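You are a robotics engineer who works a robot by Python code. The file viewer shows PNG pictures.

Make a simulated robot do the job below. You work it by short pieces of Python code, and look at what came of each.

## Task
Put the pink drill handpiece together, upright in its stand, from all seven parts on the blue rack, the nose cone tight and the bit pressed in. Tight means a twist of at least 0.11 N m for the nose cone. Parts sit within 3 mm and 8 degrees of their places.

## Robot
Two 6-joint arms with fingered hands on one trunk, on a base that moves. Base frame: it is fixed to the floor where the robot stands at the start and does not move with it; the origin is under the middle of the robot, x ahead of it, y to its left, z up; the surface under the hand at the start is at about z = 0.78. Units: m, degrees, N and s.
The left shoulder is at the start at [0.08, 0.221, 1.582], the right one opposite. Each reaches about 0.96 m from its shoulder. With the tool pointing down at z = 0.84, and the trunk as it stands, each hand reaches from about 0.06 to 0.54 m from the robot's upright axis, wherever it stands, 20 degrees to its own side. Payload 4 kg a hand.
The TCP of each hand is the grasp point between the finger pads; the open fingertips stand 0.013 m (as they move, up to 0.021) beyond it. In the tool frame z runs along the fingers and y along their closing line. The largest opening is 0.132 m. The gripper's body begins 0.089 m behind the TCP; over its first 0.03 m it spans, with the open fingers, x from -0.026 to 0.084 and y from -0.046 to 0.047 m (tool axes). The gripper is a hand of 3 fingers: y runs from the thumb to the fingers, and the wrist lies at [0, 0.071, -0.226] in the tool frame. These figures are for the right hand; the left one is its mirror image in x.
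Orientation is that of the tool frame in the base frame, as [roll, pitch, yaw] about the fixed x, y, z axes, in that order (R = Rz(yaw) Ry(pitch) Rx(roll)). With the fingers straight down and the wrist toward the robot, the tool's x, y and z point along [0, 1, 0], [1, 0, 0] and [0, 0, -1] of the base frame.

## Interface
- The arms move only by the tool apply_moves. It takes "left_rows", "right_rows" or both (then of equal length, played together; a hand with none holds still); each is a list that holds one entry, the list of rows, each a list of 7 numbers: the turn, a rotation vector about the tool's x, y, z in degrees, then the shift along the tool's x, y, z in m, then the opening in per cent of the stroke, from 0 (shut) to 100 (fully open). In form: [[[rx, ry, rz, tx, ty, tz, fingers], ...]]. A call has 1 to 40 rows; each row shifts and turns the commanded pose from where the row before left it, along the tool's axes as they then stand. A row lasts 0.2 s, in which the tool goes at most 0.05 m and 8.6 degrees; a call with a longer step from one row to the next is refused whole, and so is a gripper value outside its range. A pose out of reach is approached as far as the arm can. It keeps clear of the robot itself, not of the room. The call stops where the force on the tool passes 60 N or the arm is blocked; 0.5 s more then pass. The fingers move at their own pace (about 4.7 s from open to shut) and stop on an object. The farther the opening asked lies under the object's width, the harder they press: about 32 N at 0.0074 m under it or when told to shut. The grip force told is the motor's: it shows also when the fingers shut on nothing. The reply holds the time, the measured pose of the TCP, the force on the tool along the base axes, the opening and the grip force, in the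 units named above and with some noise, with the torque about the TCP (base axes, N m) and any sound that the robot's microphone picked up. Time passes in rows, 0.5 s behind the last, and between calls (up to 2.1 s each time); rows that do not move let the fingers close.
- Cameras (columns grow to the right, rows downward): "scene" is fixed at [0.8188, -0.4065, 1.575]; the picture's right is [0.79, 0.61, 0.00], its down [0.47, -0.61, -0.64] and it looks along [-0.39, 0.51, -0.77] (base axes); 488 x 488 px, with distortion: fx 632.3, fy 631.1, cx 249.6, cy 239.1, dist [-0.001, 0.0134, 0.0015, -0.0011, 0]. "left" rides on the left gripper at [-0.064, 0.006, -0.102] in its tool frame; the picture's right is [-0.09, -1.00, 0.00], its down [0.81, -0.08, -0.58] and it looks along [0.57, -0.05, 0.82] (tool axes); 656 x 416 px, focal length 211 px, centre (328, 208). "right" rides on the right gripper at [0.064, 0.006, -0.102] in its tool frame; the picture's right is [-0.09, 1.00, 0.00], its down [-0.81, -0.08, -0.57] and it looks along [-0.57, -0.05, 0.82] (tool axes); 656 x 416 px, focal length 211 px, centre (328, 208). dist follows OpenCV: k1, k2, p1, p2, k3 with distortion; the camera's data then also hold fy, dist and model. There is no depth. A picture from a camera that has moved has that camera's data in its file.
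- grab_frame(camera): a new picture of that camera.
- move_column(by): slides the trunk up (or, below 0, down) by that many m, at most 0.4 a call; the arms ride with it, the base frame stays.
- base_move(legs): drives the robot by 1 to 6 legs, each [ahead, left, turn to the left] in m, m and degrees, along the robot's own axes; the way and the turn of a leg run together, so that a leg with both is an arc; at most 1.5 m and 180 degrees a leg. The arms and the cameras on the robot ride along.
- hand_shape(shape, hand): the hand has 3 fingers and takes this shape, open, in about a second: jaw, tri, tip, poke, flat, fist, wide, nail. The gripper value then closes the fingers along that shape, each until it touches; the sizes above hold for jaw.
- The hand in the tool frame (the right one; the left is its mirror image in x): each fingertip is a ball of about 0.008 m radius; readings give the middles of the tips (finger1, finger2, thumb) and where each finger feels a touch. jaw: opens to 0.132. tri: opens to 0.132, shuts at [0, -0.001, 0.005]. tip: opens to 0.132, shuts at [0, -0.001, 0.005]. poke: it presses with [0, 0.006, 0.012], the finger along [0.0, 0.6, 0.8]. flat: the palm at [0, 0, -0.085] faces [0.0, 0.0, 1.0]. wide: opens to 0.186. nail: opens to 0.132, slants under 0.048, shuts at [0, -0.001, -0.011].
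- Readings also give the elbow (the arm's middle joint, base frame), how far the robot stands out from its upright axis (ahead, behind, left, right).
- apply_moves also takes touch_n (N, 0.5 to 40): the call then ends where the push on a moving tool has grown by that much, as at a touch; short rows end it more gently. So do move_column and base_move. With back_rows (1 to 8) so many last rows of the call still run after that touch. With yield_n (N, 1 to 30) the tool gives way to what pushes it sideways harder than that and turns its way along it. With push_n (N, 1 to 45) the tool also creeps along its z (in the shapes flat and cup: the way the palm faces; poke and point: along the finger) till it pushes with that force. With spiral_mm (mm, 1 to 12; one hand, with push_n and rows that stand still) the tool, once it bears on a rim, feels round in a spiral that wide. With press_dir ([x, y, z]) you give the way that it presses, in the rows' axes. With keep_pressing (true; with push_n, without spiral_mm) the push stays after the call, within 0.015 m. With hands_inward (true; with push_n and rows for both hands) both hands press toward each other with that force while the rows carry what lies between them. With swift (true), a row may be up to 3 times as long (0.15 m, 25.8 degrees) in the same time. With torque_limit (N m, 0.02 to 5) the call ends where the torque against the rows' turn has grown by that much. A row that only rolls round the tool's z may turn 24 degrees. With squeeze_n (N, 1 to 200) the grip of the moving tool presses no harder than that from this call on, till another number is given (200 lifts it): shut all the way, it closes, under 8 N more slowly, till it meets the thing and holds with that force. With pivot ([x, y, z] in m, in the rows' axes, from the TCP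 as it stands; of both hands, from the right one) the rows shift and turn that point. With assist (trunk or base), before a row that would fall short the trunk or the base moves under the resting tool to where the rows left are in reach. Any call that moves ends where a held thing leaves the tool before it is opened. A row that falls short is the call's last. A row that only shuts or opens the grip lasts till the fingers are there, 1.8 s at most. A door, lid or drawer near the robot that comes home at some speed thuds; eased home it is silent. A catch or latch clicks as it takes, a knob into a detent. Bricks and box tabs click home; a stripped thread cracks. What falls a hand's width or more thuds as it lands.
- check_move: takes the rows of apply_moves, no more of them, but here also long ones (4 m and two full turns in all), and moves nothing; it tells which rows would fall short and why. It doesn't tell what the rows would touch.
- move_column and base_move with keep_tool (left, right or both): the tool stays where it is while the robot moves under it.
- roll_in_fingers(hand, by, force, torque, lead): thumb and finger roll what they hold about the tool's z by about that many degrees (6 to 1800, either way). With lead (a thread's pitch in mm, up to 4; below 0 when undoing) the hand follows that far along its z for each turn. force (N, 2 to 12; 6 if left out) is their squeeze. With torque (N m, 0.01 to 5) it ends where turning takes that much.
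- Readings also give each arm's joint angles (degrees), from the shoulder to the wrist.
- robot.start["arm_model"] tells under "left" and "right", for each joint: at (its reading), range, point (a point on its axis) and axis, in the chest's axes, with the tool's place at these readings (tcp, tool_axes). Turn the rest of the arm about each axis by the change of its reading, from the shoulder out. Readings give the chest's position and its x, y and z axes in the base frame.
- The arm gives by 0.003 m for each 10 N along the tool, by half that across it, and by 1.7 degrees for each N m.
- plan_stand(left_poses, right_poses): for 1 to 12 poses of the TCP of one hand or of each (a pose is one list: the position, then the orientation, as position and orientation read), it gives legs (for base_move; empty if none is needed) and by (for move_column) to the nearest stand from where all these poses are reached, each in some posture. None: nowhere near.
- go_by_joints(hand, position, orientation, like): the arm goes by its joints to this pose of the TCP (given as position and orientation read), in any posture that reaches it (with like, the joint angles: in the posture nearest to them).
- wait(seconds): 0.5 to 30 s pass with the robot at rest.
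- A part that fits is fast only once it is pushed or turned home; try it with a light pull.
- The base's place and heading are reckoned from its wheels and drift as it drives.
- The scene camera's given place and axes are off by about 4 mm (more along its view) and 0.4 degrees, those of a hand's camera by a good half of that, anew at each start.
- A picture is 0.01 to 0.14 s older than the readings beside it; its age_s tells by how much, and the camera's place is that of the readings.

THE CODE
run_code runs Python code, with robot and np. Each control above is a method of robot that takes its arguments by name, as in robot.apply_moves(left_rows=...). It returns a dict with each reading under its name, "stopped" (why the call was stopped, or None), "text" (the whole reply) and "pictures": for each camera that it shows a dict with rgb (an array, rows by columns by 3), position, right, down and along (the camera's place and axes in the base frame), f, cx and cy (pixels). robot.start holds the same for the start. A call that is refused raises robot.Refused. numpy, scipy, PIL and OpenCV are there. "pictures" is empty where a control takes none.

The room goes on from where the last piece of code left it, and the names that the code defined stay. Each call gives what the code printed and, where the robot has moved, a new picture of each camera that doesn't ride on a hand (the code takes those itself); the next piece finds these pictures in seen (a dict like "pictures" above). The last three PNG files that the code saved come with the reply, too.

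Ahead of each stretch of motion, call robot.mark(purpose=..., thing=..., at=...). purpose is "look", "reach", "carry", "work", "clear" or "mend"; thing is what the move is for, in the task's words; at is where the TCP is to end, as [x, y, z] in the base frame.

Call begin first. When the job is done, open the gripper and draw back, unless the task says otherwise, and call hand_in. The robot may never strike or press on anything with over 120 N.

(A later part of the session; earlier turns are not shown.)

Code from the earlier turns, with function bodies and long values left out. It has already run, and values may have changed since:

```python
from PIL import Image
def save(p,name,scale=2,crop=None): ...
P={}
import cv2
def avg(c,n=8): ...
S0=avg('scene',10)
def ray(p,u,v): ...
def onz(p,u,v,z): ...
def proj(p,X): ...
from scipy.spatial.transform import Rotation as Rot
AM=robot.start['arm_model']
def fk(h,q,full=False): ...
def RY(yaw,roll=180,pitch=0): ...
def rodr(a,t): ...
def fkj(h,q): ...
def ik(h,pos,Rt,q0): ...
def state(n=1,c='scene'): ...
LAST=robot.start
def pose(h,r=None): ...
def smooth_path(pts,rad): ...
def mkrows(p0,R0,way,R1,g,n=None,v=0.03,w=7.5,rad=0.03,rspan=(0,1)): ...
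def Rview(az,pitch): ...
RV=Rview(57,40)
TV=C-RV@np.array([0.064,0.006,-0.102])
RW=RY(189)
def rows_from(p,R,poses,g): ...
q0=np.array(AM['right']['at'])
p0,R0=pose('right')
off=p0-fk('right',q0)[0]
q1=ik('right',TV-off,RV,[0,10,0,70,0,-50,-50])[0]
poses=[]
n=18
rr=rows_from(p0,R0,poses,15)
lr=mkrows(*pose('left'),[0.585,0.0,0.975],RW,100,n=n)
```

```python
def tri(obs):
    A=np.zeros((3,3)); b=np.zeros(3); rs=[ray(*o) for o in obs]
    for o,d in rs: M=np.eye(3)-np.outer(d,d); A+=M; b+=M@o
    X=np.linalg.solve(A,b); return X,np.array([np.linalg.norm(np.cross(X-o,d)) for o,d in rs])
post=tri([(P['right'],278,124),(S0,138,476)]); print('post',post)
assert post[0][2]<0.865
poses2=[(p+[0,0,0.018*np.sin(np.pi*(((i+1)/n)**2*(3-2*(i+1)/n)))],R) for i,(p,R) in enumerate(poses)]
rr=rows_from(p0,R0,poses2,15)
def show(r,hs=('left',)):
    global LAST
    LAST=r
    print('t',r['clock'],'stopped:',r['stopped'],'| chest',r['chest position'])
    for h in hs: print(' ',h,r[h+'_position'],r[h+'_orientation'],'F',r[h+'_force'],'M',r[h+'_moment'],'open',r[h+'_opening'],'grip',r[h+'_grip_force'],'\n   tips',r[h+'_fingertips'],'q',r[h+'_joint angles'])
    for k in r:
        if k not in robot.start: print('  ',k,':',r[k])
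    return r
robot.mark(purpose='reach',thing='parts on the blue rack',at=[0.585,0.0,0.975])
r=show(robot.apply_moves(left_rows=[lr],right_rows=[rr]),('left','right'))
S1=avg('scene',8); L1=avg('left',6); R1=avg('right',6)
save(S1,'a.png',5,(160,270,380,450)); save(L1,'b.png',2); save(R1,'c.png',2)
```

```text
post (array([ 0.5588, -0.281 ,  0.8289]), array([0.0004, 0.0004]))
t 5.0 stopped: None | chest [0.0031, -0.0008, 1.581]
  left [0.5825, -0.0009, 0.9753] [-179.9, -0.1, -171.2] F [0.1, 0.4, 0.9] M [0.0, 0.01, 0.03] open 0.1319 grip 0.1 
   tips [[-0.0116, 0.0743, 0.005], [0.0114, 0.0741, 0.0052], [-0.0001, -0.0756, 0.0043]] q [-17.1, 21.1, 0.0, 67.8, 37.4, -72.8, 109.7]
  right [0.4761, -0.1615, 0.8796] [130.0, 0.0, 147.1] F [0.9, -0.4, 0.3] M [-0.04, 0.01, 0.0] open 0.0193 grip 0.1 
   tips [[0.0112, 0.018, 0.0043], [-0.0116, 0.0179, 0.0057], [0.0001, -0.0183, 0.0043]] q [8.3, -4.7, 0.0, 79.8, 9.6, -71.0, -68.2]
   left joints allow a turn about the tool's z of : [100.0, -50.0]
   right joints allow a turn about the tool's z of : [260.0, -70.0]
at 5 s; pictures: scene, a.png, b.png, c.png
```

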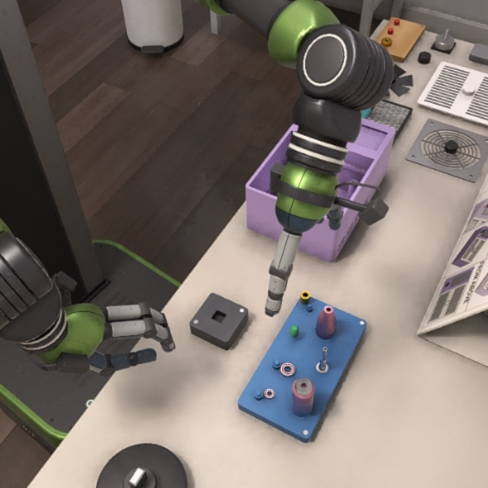

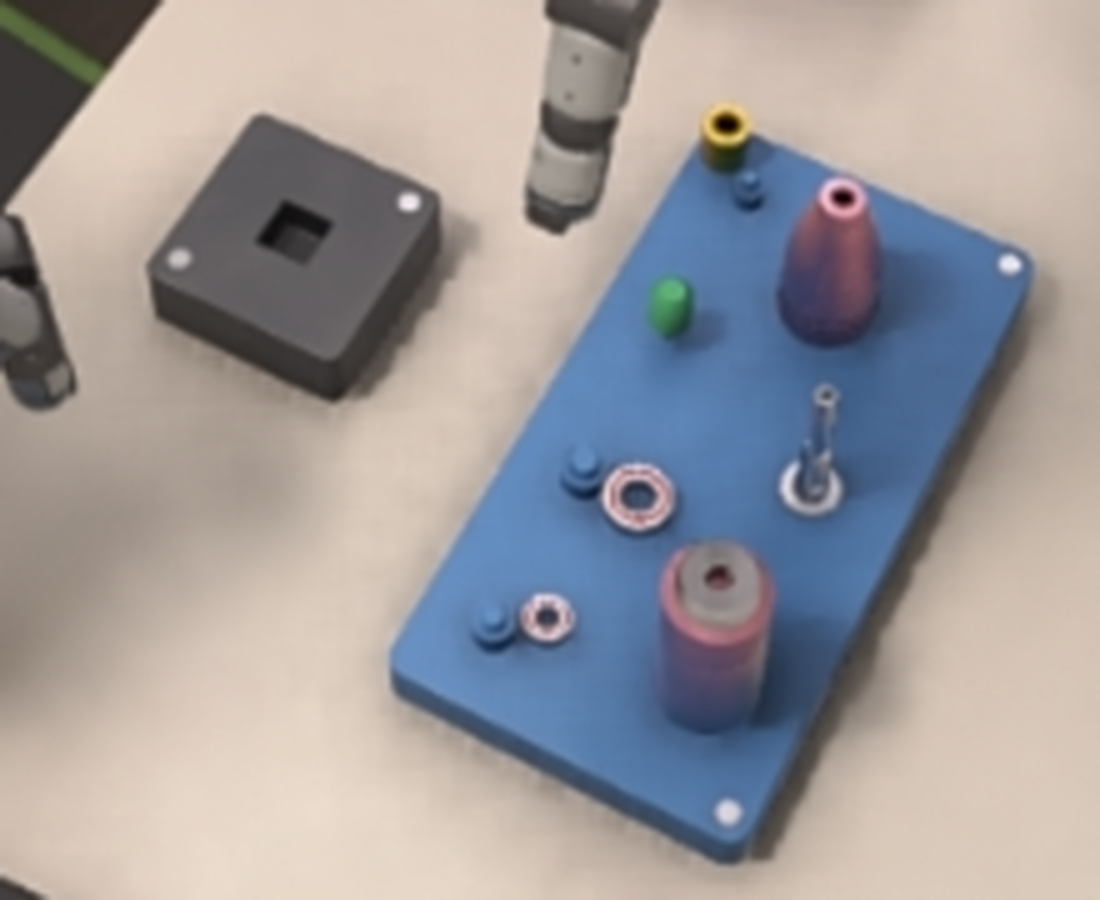

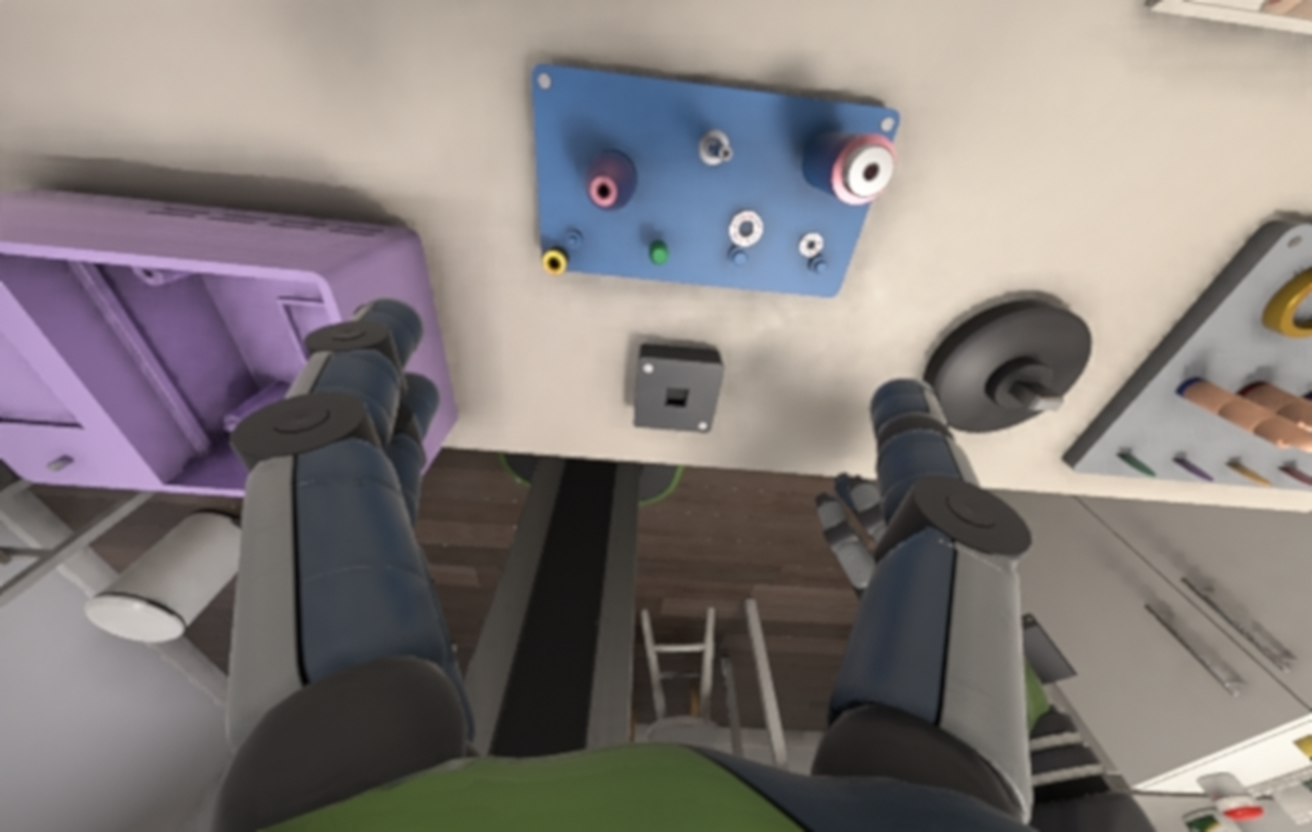

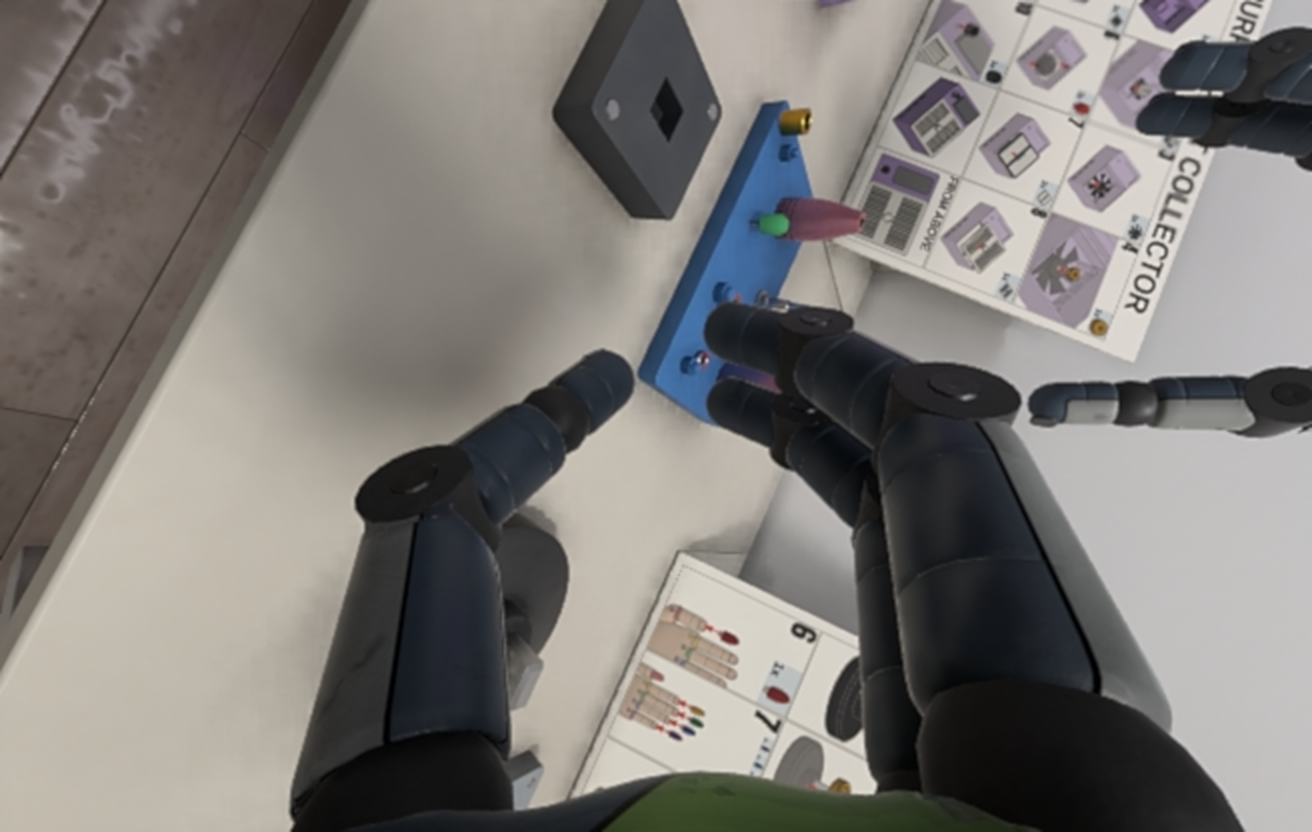

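```python
from PIL import ImageDraw
def zoom(p,box,s,name=None,marks=(),lines=(),gamma=1.0,grid=10):
    x0,y0,x1,y1=[int(v) for v in box]
    a=p['rgb']
    if gamma!=1: a=(255*(a/255.)**gamma).astype(np.uint8)
    im=Image.fromarray(a).crop((x0,y0,x1,y1)).resize(((x1-x0)*s,(y1-y0)*s),Image.BICUBIC); d=ImageDraw.Draw(im)
    T=lambda u,v:((u-x0+.5)*s,(v-y0+.5)*s)
    for u in range(-(-x0//grid)*grid,x1,grid): X=T(u,0)[0]; d.line([X,0,X,8],fill='yellow'); d.text((X+2,8),str(u),fill='yellow')
    for v in range(-(-y0//grid)*grid,y1,grid): Y=T(0,v)[1]; d.line([0,Y,8,Y],fill='yellow'); d.text((10,Y-5),str(v),fill='yellow')
    for m in marks: X,Y=T(*m); d.line([X-4,Y,X+4,Y],fill='lime'); d.line([X,Y-4,X,Y+4],fill='lime')
    for l in lines:
        for m in l: X,Y=T(*m); d.ellipse([X-1,Y-1,X+1,Y+1],fill='lime')
    if name: im.save(name)
    return im
L1=avg('left',16); R1=avg('right',16); S1=avg('scene',16)
zoom(R1,(310,35,445,215),7,'a.png',gamma=.7); zoom(L1,(260,25,455,155),7,'b.png'); zoom(S1,(245,335,340,425),12,'c.png')
```

```text
at 5 s; pictures: a.png, b.png, c.png
```

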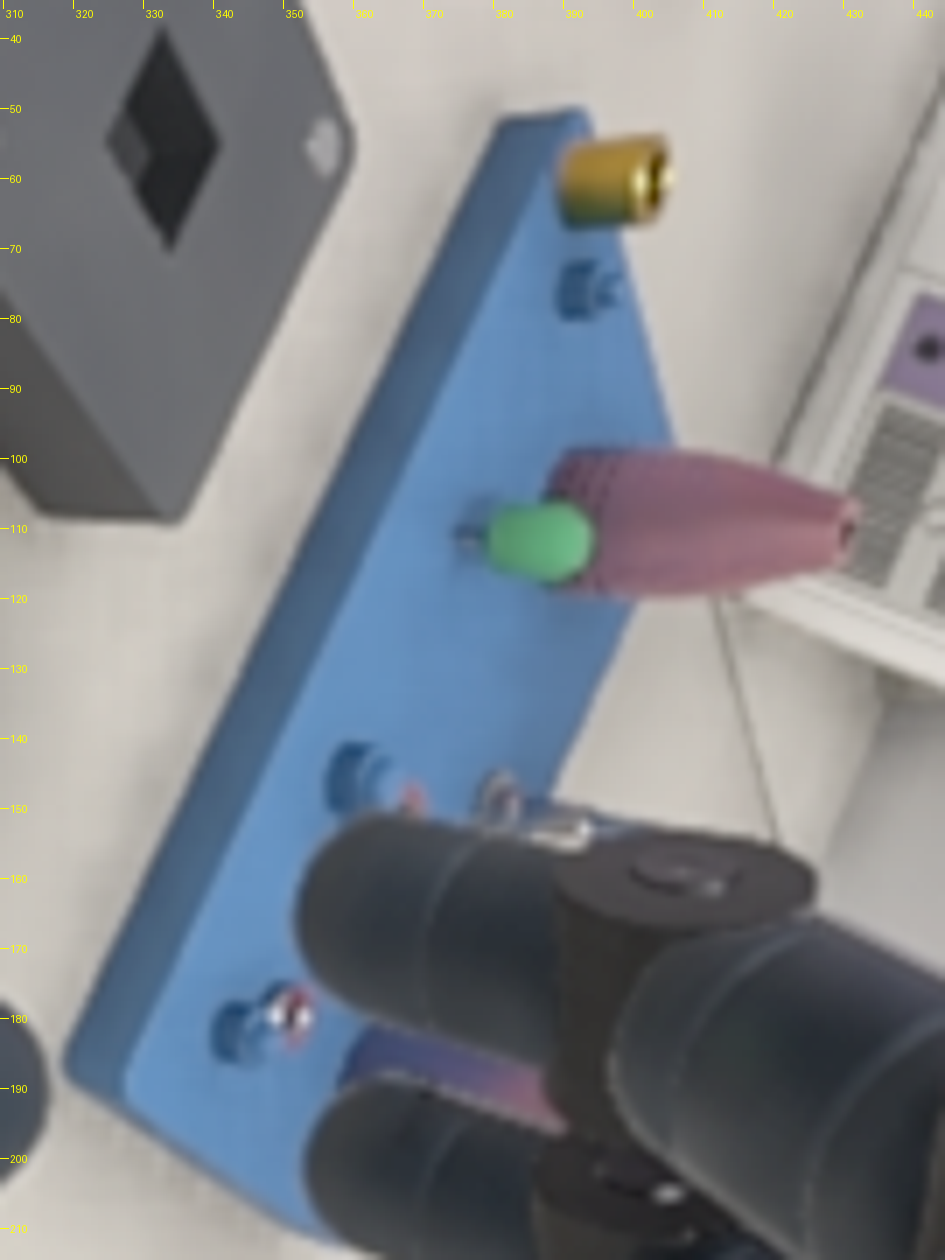

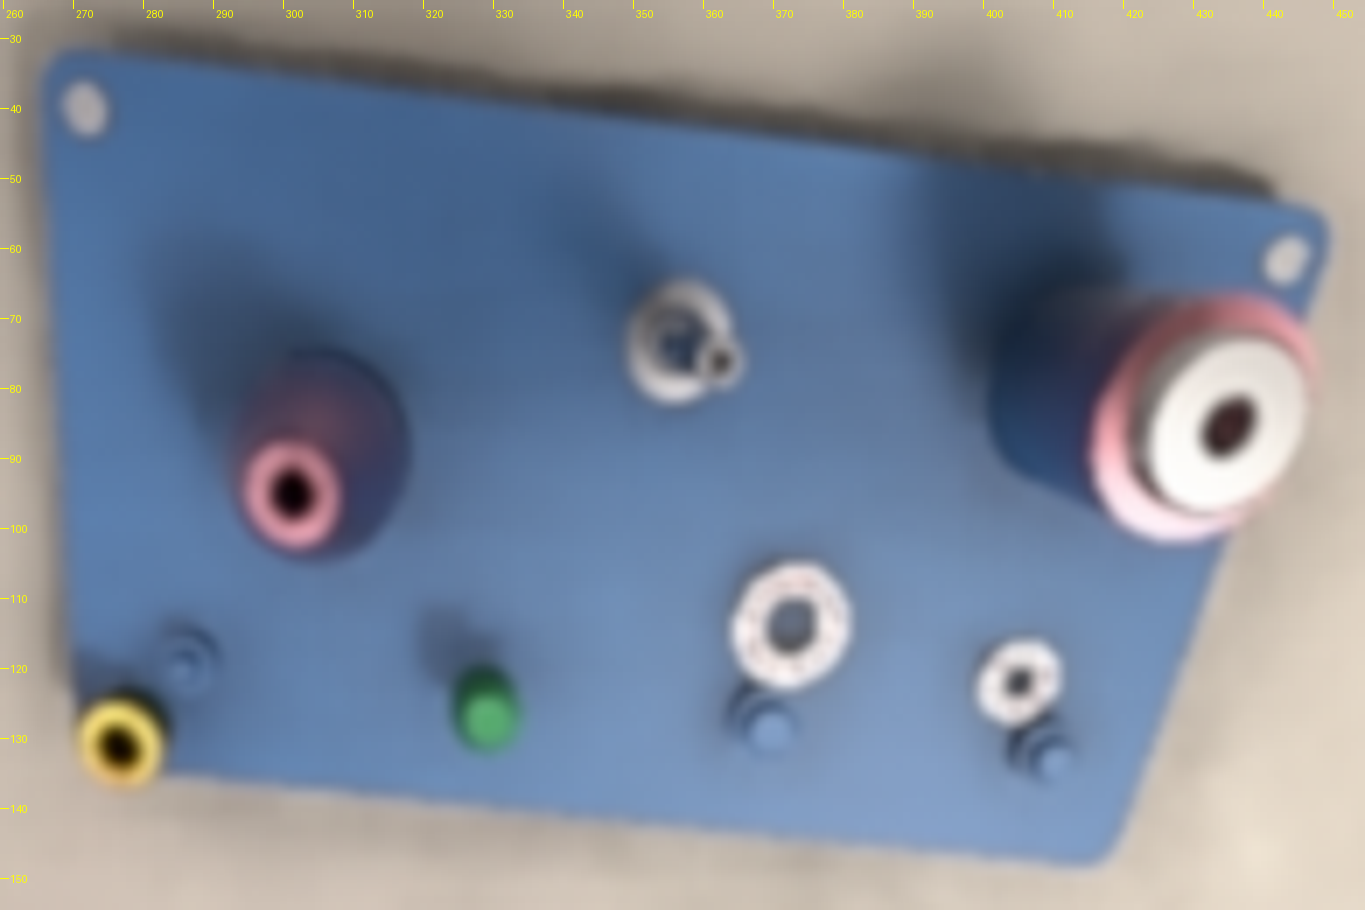

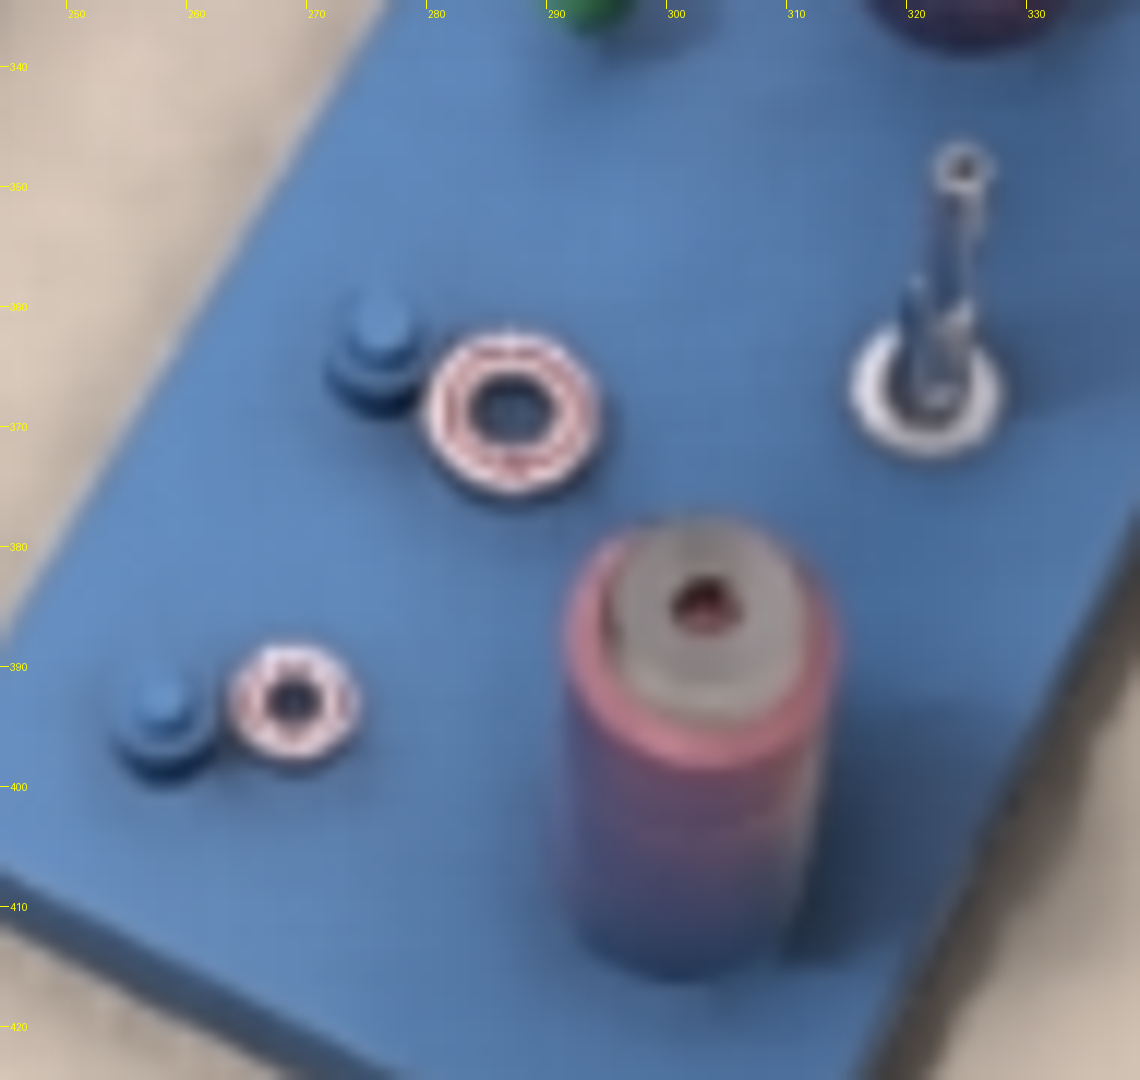

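```python
zoom(R1,(270,0,370,115),9,'a.png',gamma=.6); zoom(L1,(310,165,370,222),14,'b.png',gamma=.7); zoom(S1,(185,285,372,355),7,'c.png',gamma=.7)
def zc(box,s,X,Y): return (X/s-.5+box[0],Y/s-.5+box[1])
bL=(260,25);bR=(310,35);bS=(245,335)
ob={
'bodytop':[(L1,*zc(bL,7,1229,427)),(S1,*zc(bS,12,707,606))],
'sptop':[(L1,*zc(bL,7,720,361)),(S1,*zc(bS,12,964,167))],
'flange':[(L1,*zc(bL,7,680,342)),(S1,*zc(bS,12,926,387))],
'b1':[(L1,*zc(bL,7,792,625)),(S1,*zc(bS,12,512,411))],
'b2':[(L1,*zc(bL,7,1019,682)),(S1,*zc(bS,12,293,701)),(R1,*zc(bR,7,295,1016))],
'collet':[(L1,*zc(bL,7,120,746)),(R1,*zc(bR,7,655,181))],
'cone':[(L1,*zc(bL,7,292,494)),(R1,*zc(bR,7,848,528))],
'bit':[(L1,*zc(bL,7,489,719)),(R1,*zc(bR,7,588,541))],
}
for k,v in ob.items(): print(k,*tri(v))
```

```text
bodytop [ 0.6516 -0.0824  0.8591] [0.0027 0.0027]
sptop [ 0.6424 -0.0183  0.8494] [0.0027 0.0027]
flange [ 0.6424 -0.0185  0.8003] [0.0029 0.0029]
b1 [ 0.6079 -0.0503  0.8034] [0.0026 0.0026]
b2 [ 0.6079 -0.0915  0.8012] [0.0029 0.0033 0.003 ]
collet [0.5576 0.0597 0.8137] [0.0032 0.0032]
cone [0.6094 0.0345 0.8549] [0.0035 0.0035]
bit [ 0.5804 -0.0002  0.8246] [0.0034 0.0034]
at 5 s; pictures: a.png, b.png, c.png
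```

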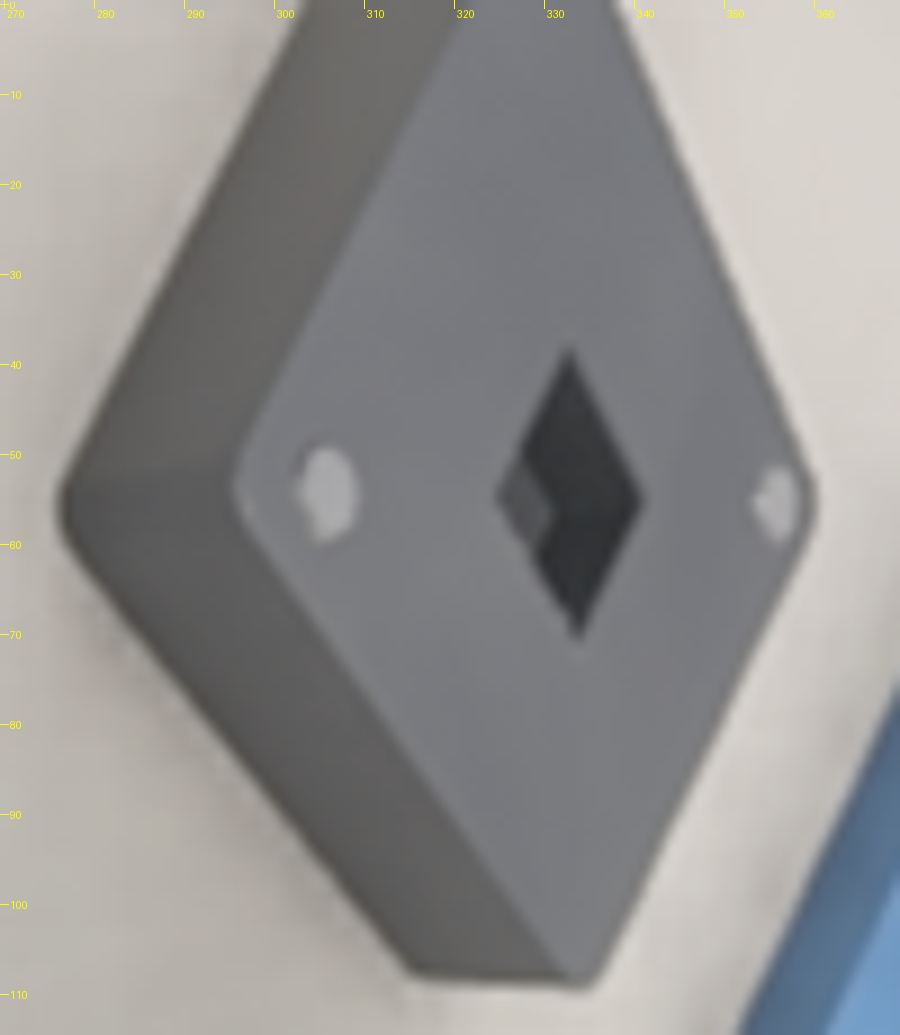

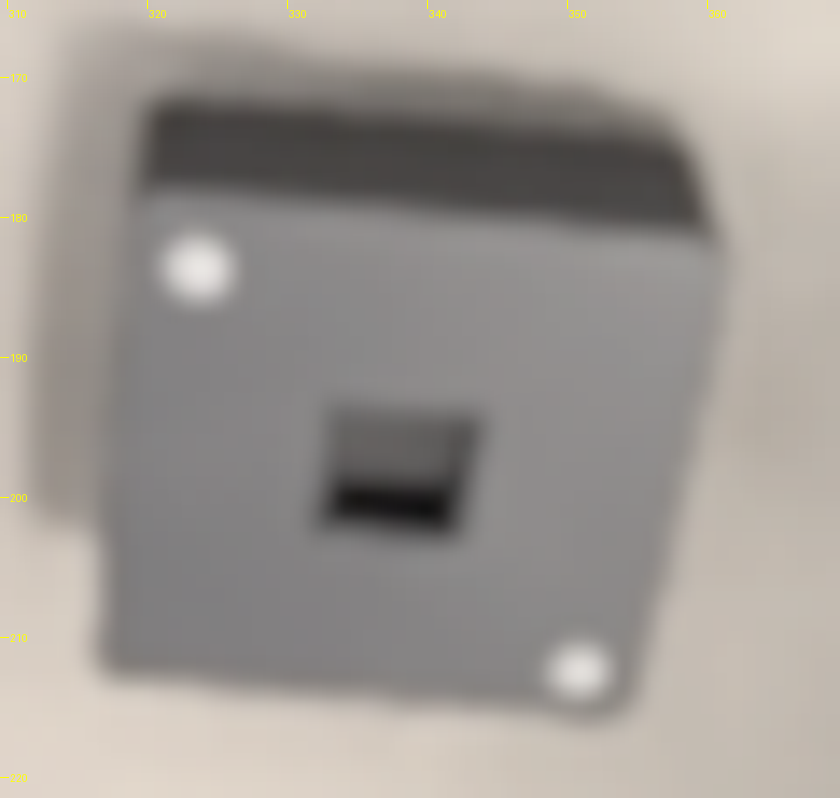

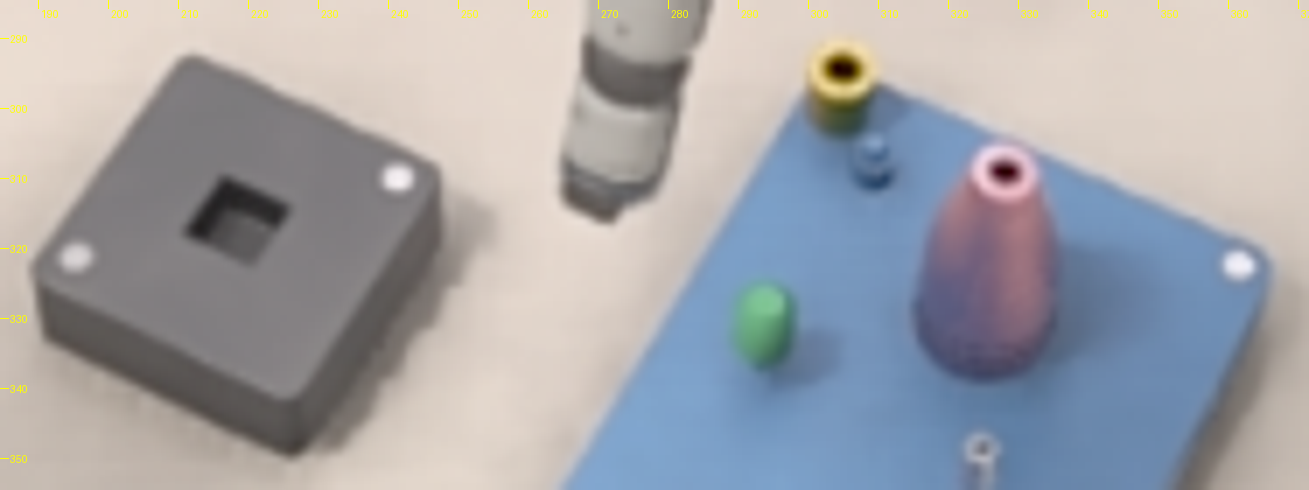

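```python
MOUNT={}
for h in ('left','right'):
    p=P[h]; t,R=pose(h,robot.start)
    print(h,R.T@(p['position']-t),R.T@p['right'],R.T@p['down'],R.T@p['along'])
for h,p in (('left',L1),('right',R1)):
    t,R=pose(h); print(h,R.T@(p['position']-t),R.T@p['right'],R.T@p['down'],R.T@p['along'])
for i in range(4):
    p=robot.grab_frame(camera='left')['pictures']['left']; print(p['position'].tolist(),p['along'].tolist())
def sphere_outline(p,c,r,n=40):
    d=c-p['position']; D=np.linalg.norm(d); d/=D; a=np.cross(d,[0,0,1.]); a/=np.linalg.norm(a); b=np.cross(d,a)
    rr=r*np.sqrt(1-r*r/D/D); cc=c-d*r*r/D
    return [proj(p,cc+rr*(a*np.cos(t)+b*np.sin(t)))-.5 for t in np.linspace(0,2*np.pi,n,endpoint=False)]
def hcat(ims,name):
    W=sum(i.width for i in ims); H=max(i.height for i in ims); o=Image.new('RGB',(W,H)); x=0
    for i in ims: o.paste(i,(x,0)); x+=i.width
    o.save(name)
def tipims(p,h,r,which=(0,2),w=32,s=9):
    t,R=pose(h,r); ims=[]; ol=[sphere_outline(p,t+R@np.array(f),0.008) for f in r[h+'_fingertips']]
    for k in which:
        c=np.mean(ol[k],0); ims.append(zoom(p,(c[0]-w,c[1]-w,c[0]+w,c[1]+w+25),s,lines=ol,gamma=.6))
    return ims
r1=LAST
hcat(tipims(L1,'left',r1),'a.png'); hcat(tipims(P['right'],'right',robot.start),'b.png'); hcat(tipims(R1,'right',r1)+tipims(R1,'left',r1,(2,),24),'c.png')
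```

```text
left [-0.0653  0.006  -0.1014] [-0.0936 -0.9956  0.0007] [ 0.8149 -0.077  -0.5746] [ 0.5721 -0.0533  0.8185]
right [ 0.0635  0.0054 -0.1012] [-0.0939  0.9956 -0.0021] [-0.8151 -0.078  -0.5741] [-0.5717 -0.0522  0.8188]
left [-0.0634  0.0056 -0.1012] [-0.092  -0.9958  0.0014] [ 0.8142 -0.076  -0.5755] [ 0.5733 -0.052   0.8177]
right [ 0.0637  0.0056 -0.1022] [-0.0936  0.9956  0.0003] [-0.8149 -0.0763 -0.5746] [-0.572  -0.054   0.8185]
[0.6445, 0.0145, 1.0764] [-0.5598, -0.1407, -0.8166]
[0.6445, 0.0145, 1.0764] [-0.5598, -0.1407, -0.8166]
[0.6445, 0.0145, 1.0764] [-0.5598, -0.1407, -0.8166]
[0.6445, 0.0145, 1.0764] [-0.5598, -0.1407, -0.8166]
at 5 s; pictures: a.png, b.png, c.png
```

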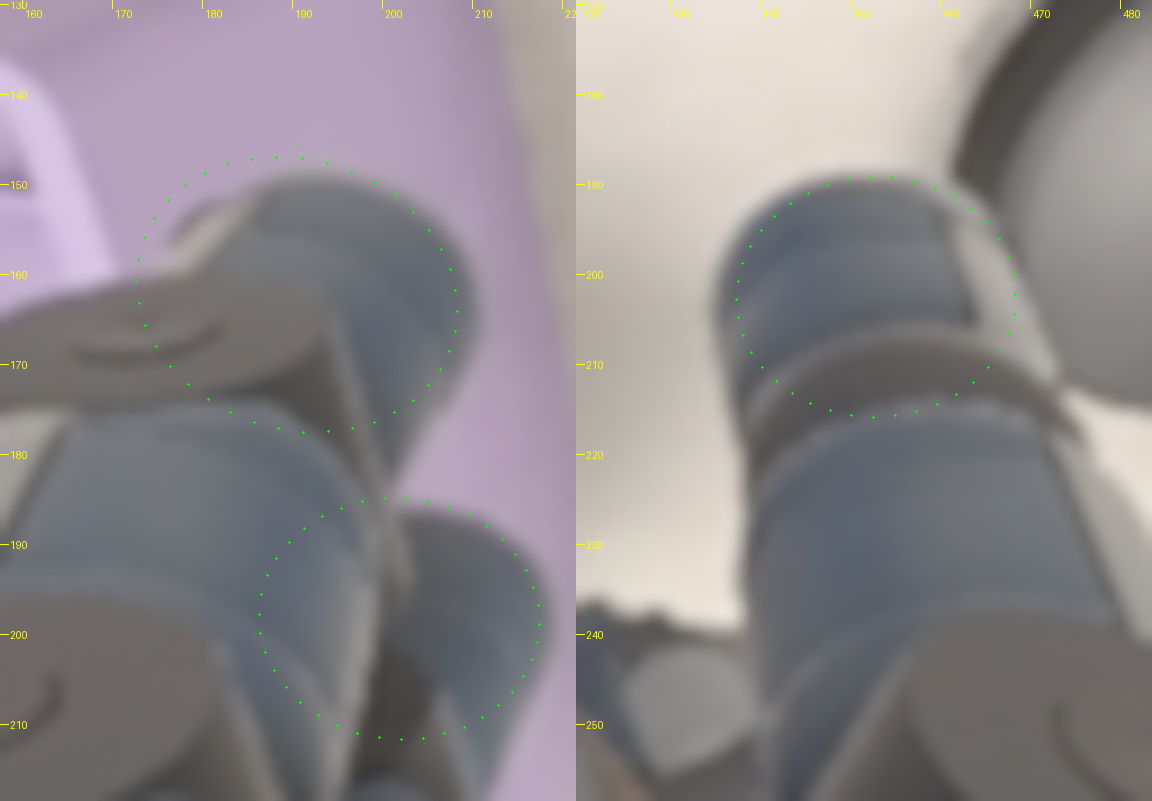

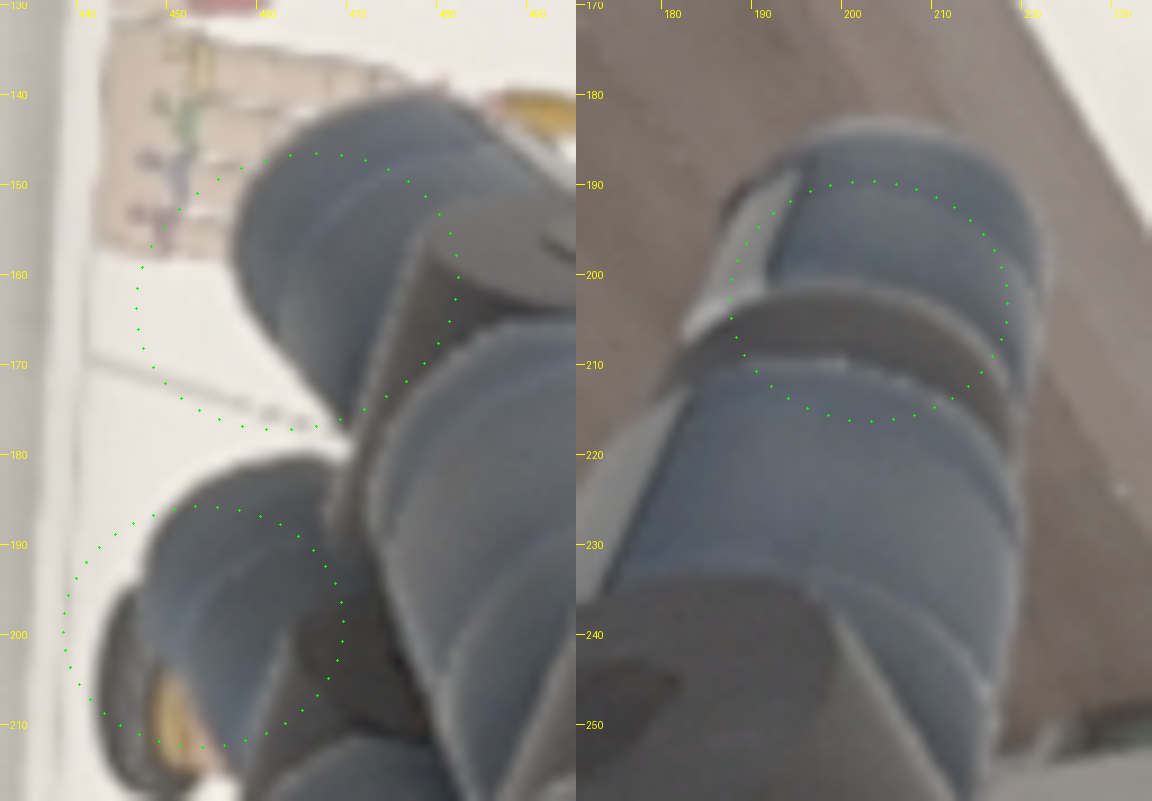

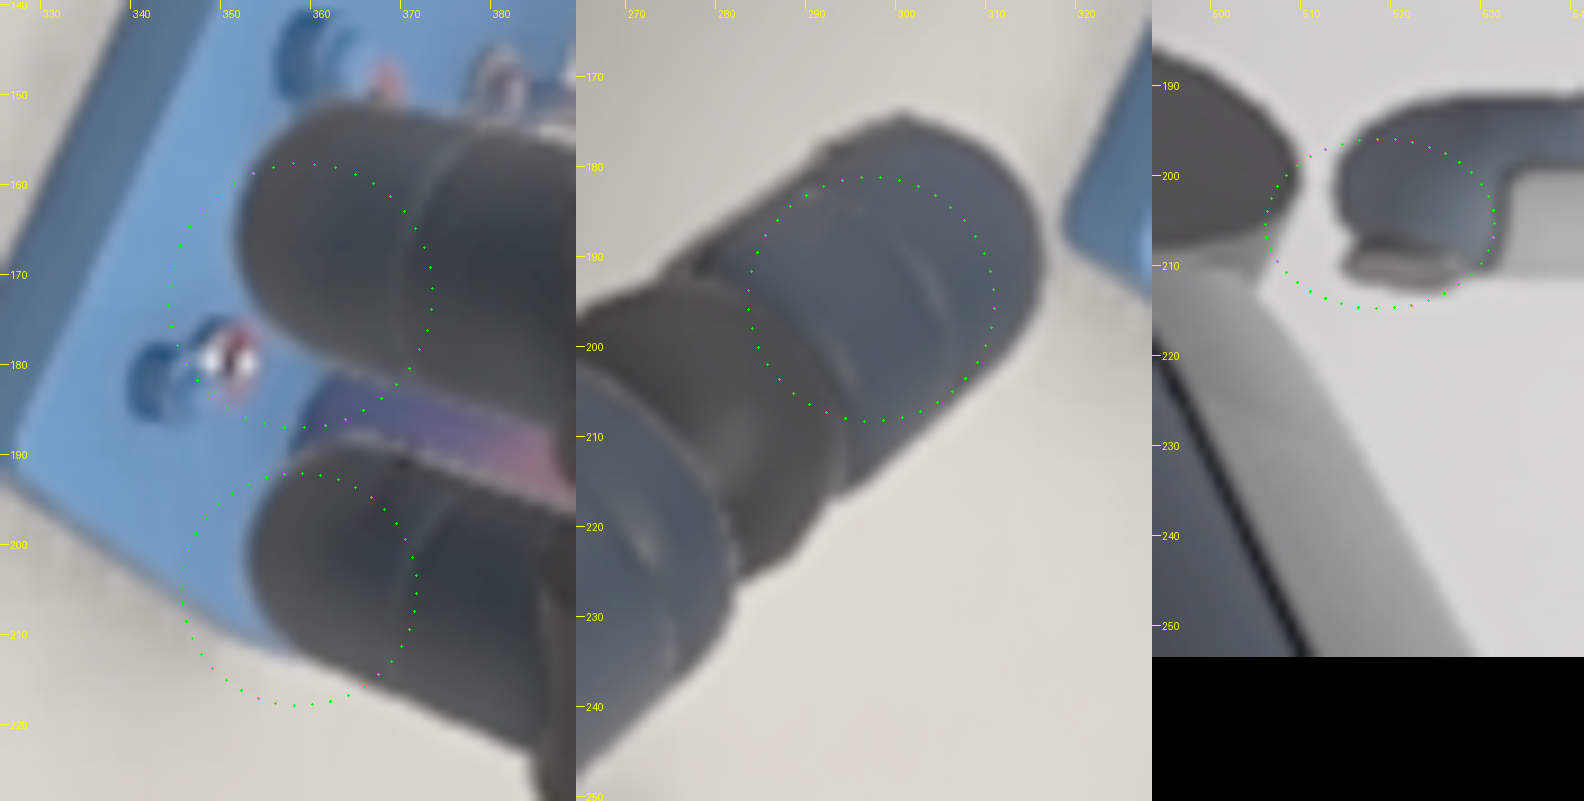

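```python
robot.mark(purpose='reach',thing='motor body of the handpiece',at=[0.583,0.0,0.975])
r2=show(robot.move_column(by=-0.2,keep_tool='both'),('left','right'))
print(r2['text'])
L2=avg('left',12); R2=avg('right',12)
for h,p in (('left',L2),('right',R2)):
    t,R=pose(h); print(h,p['position'],p['along'],R.T@(p['position']-t))
print(L1['position'],L1['along'],R1['position'],R1['along'])
def shift(a,b,box):
    x0,y0,x1,y1=box; A=cv2.cvtColor(a['rgb'],cv2.COLOR_RGB2GRAY).astype(np.float32); B=cv2.cvtColor(b['rgb'],cv2.COLOR_RGB2GRAY).astype(np.float32)
    W=np.array([[1,0,x0],[0,1,y0]],np.float32); cc,W=cv2.findTransformECC(A[y0:y1,x0:x1],B,W,cv2.MOTION_TRANSLATION); return W[:,2]-[x0,y0]
X=[0.489,-0.05,0.806]
print(shift(L1,L2,(310,165,370,222)),proj(L2,X)-proj(L1,X)); print(shift(R1,R2,(295,25,365,85)),proj(R2,X)-proj(R1,X))
```

```text
t 8.7 stopped: None | chest [0.0033, -0.0018, 1.3827]
  left [0.5826, 0.0003, 0.9748] [-179.9, -0.1, -171.2] F [-0.1, 0.5, 1.0] M [-0.01, 0.01, 0.02] open 0.1319 grip 0.1 
   tips [[-0.0116, 0.0743, 0.005], [0.0114, 0.0741, 0.0052], [-0.0001, -0.0756, 0.0043]] q [-17.1, 25.9, 0.0, 94.5, 35.9, -98.3, 128.3]
  right [0.4761, -0.1612, 0.8802] [130.0, 0.0, 147.0] F [0.5, 0.3, -0.9] M [0.0, 0.0, -0.02] open 0.0193 grip 0.0 
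   tips [[0.0112, 0.018, 0.0043], [-0.0116, 0.0179, 0.0057], [0.0001, -0.0183, 0.0043]] q [8.2, -7.0, 0.0, 115.9, 9.4, -104.4, -62.6]
clock: 8.7
left_position: [0.5826, 0.0003, 0.9748]
left_orientation: [-179.9, -0.1, -171.2]
left_force: [-0.1, 0.5, 1.0]
left_moment: [-0.01, 0.01, 0.02]
left_opening: 0.1319
left_grip_force: 0.1
left_shape: jaw
left_fingertips: [[-0.0116, 0.0743, 0.005], [0.0114, 0.0741, 0.0052], [-0.0001, -0.0756, 0.0043]]
left_joint angles: [-17.1, 25.9, 0.0, 94.5, 35.9, -98.3, 128.3]
left_elbow: [0.2701, 0.1651, 1.0621]
right_position: [0.4761, -0.1612, 0.8802]
right_orientation: [130.0, 0.0, 147.0]
right_force: [0.5, 0.3, -0.9]
right_moment: [0.0, 0.0, -0.02]
right_opening: 0.0193
right_grip_force: 0.0
right_shape: jaw
right_fingertips: [[0.0112, 0.018, 0.0043], [-0.0116, 0.0179, 0.0057], [0.0001, -0.0183, 0.0043]]
right_joint angles: [8.2, -7.0, 0.0, 115.9, 9.4, -104.4, -62.6]
right_elbow: [0.0712, -0.2211, 1.0047]
trunk travel left (down, up): [-0.634, 0.206]
robot x, y, heading: [0.0029, -0.0016, -0.1]
stands out: [0.671, 0.29, 0.31, 0.316]
chest position: [0.0033, -0.0018, 1.3827]
chest axes: [[1.0, 0.0, -0.0022], [0.0, 1.0, 0.0005], [0.0022, -0.0005, 1.0]]
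left [0.6443 0.0143 1.0782] [-0.5587 -0.1425 -0.8171] [-0.0629  0.0042 -0.1035]
right [ 0.3831 -0.1897  0.9511] [ 0.8034  0.1871 -0.5654] [ 0.0625  0.0064 -0.1027]
[0.6445 0.0145 1.0764] [-0.5598 -0.1407 -0.8166] [ 0.382  -0.1896  0.9496] [ 0.802   0.1866 -0.5675]
[ 0.3386 -0.0069] [-0.6273 -0.6107]
[-1.0582 -0.2311] [-2.1015 -1.3443]
at 9 s; pictures: scene
```

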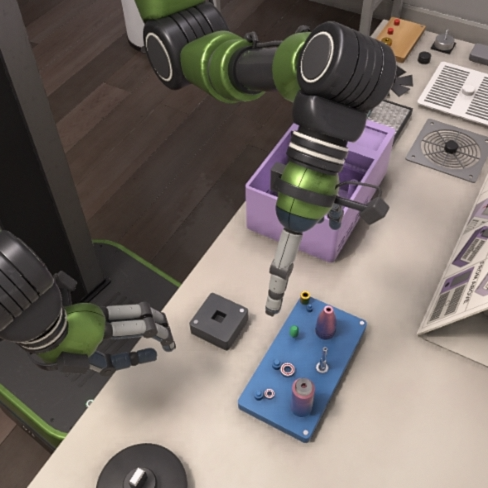

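```python
VIEWS={'L1':('left',L1,r1),'R1':('right',R1,r1),'L2':('left',L2,r2),'R2':('right',R2,r2),'S1':('scene',S1,r1)}
def snap(tag,cams=('left','right'),n=10):
    for c in cams: VIEWS[c[0].upper()+str(tag)]=(c,avg(c,n),LAST)
def G(w): return 100*w/0.132
def go(way,g,R=None,h='left',n=None,v=0.03,rad=0.03,rspan=(0,1),start=None,**kw):
    p0,R0=start or pose(h); rows=mkrows(p0,R0,way,RW if R is None else R,g,n=n,v=v,rad=rad,rspan=rspan)
    return show(robot.apply_moves(**{h+'_rows':[rows]},**kw),(h,))
robot.mark(purpose='reach',thing='motor body of the handpiece',at=[0.651,-0.083,0.885])
go([[0.651,-0.083,0.92],[0.651,-0.083,0.885]],G(0.05),n=12)
snap(3)
save(VIEWS['L3'][1],'a.png',2); save(VIEWS['R3'][1],'b.png',2)
```

```text
t 11.7 stopped: None | chest [0.0036, -0.0021, 1.3827]
  left [0.6509, -0.0854, 0.8851] [179.8, 0.2, -170.7] F [-0.4, 0.5, 0.2] M [0.02, 0.01, 0.01] open 0.0498 grip 0.0 
   tips [[-0.0115, 0.0329, 0.0046], [0.012, 0.0332, 0.0056], [-0.0007, -0.0342, 0.0041]] q [-23.1, 37.8, 0.0, 59.0, 33.9, -75.4, 119.7]
   left joints allow a turn about the tool's z of : [50.0, -40.0]
at 12 s; pictures: scene, a.png, b.png
```

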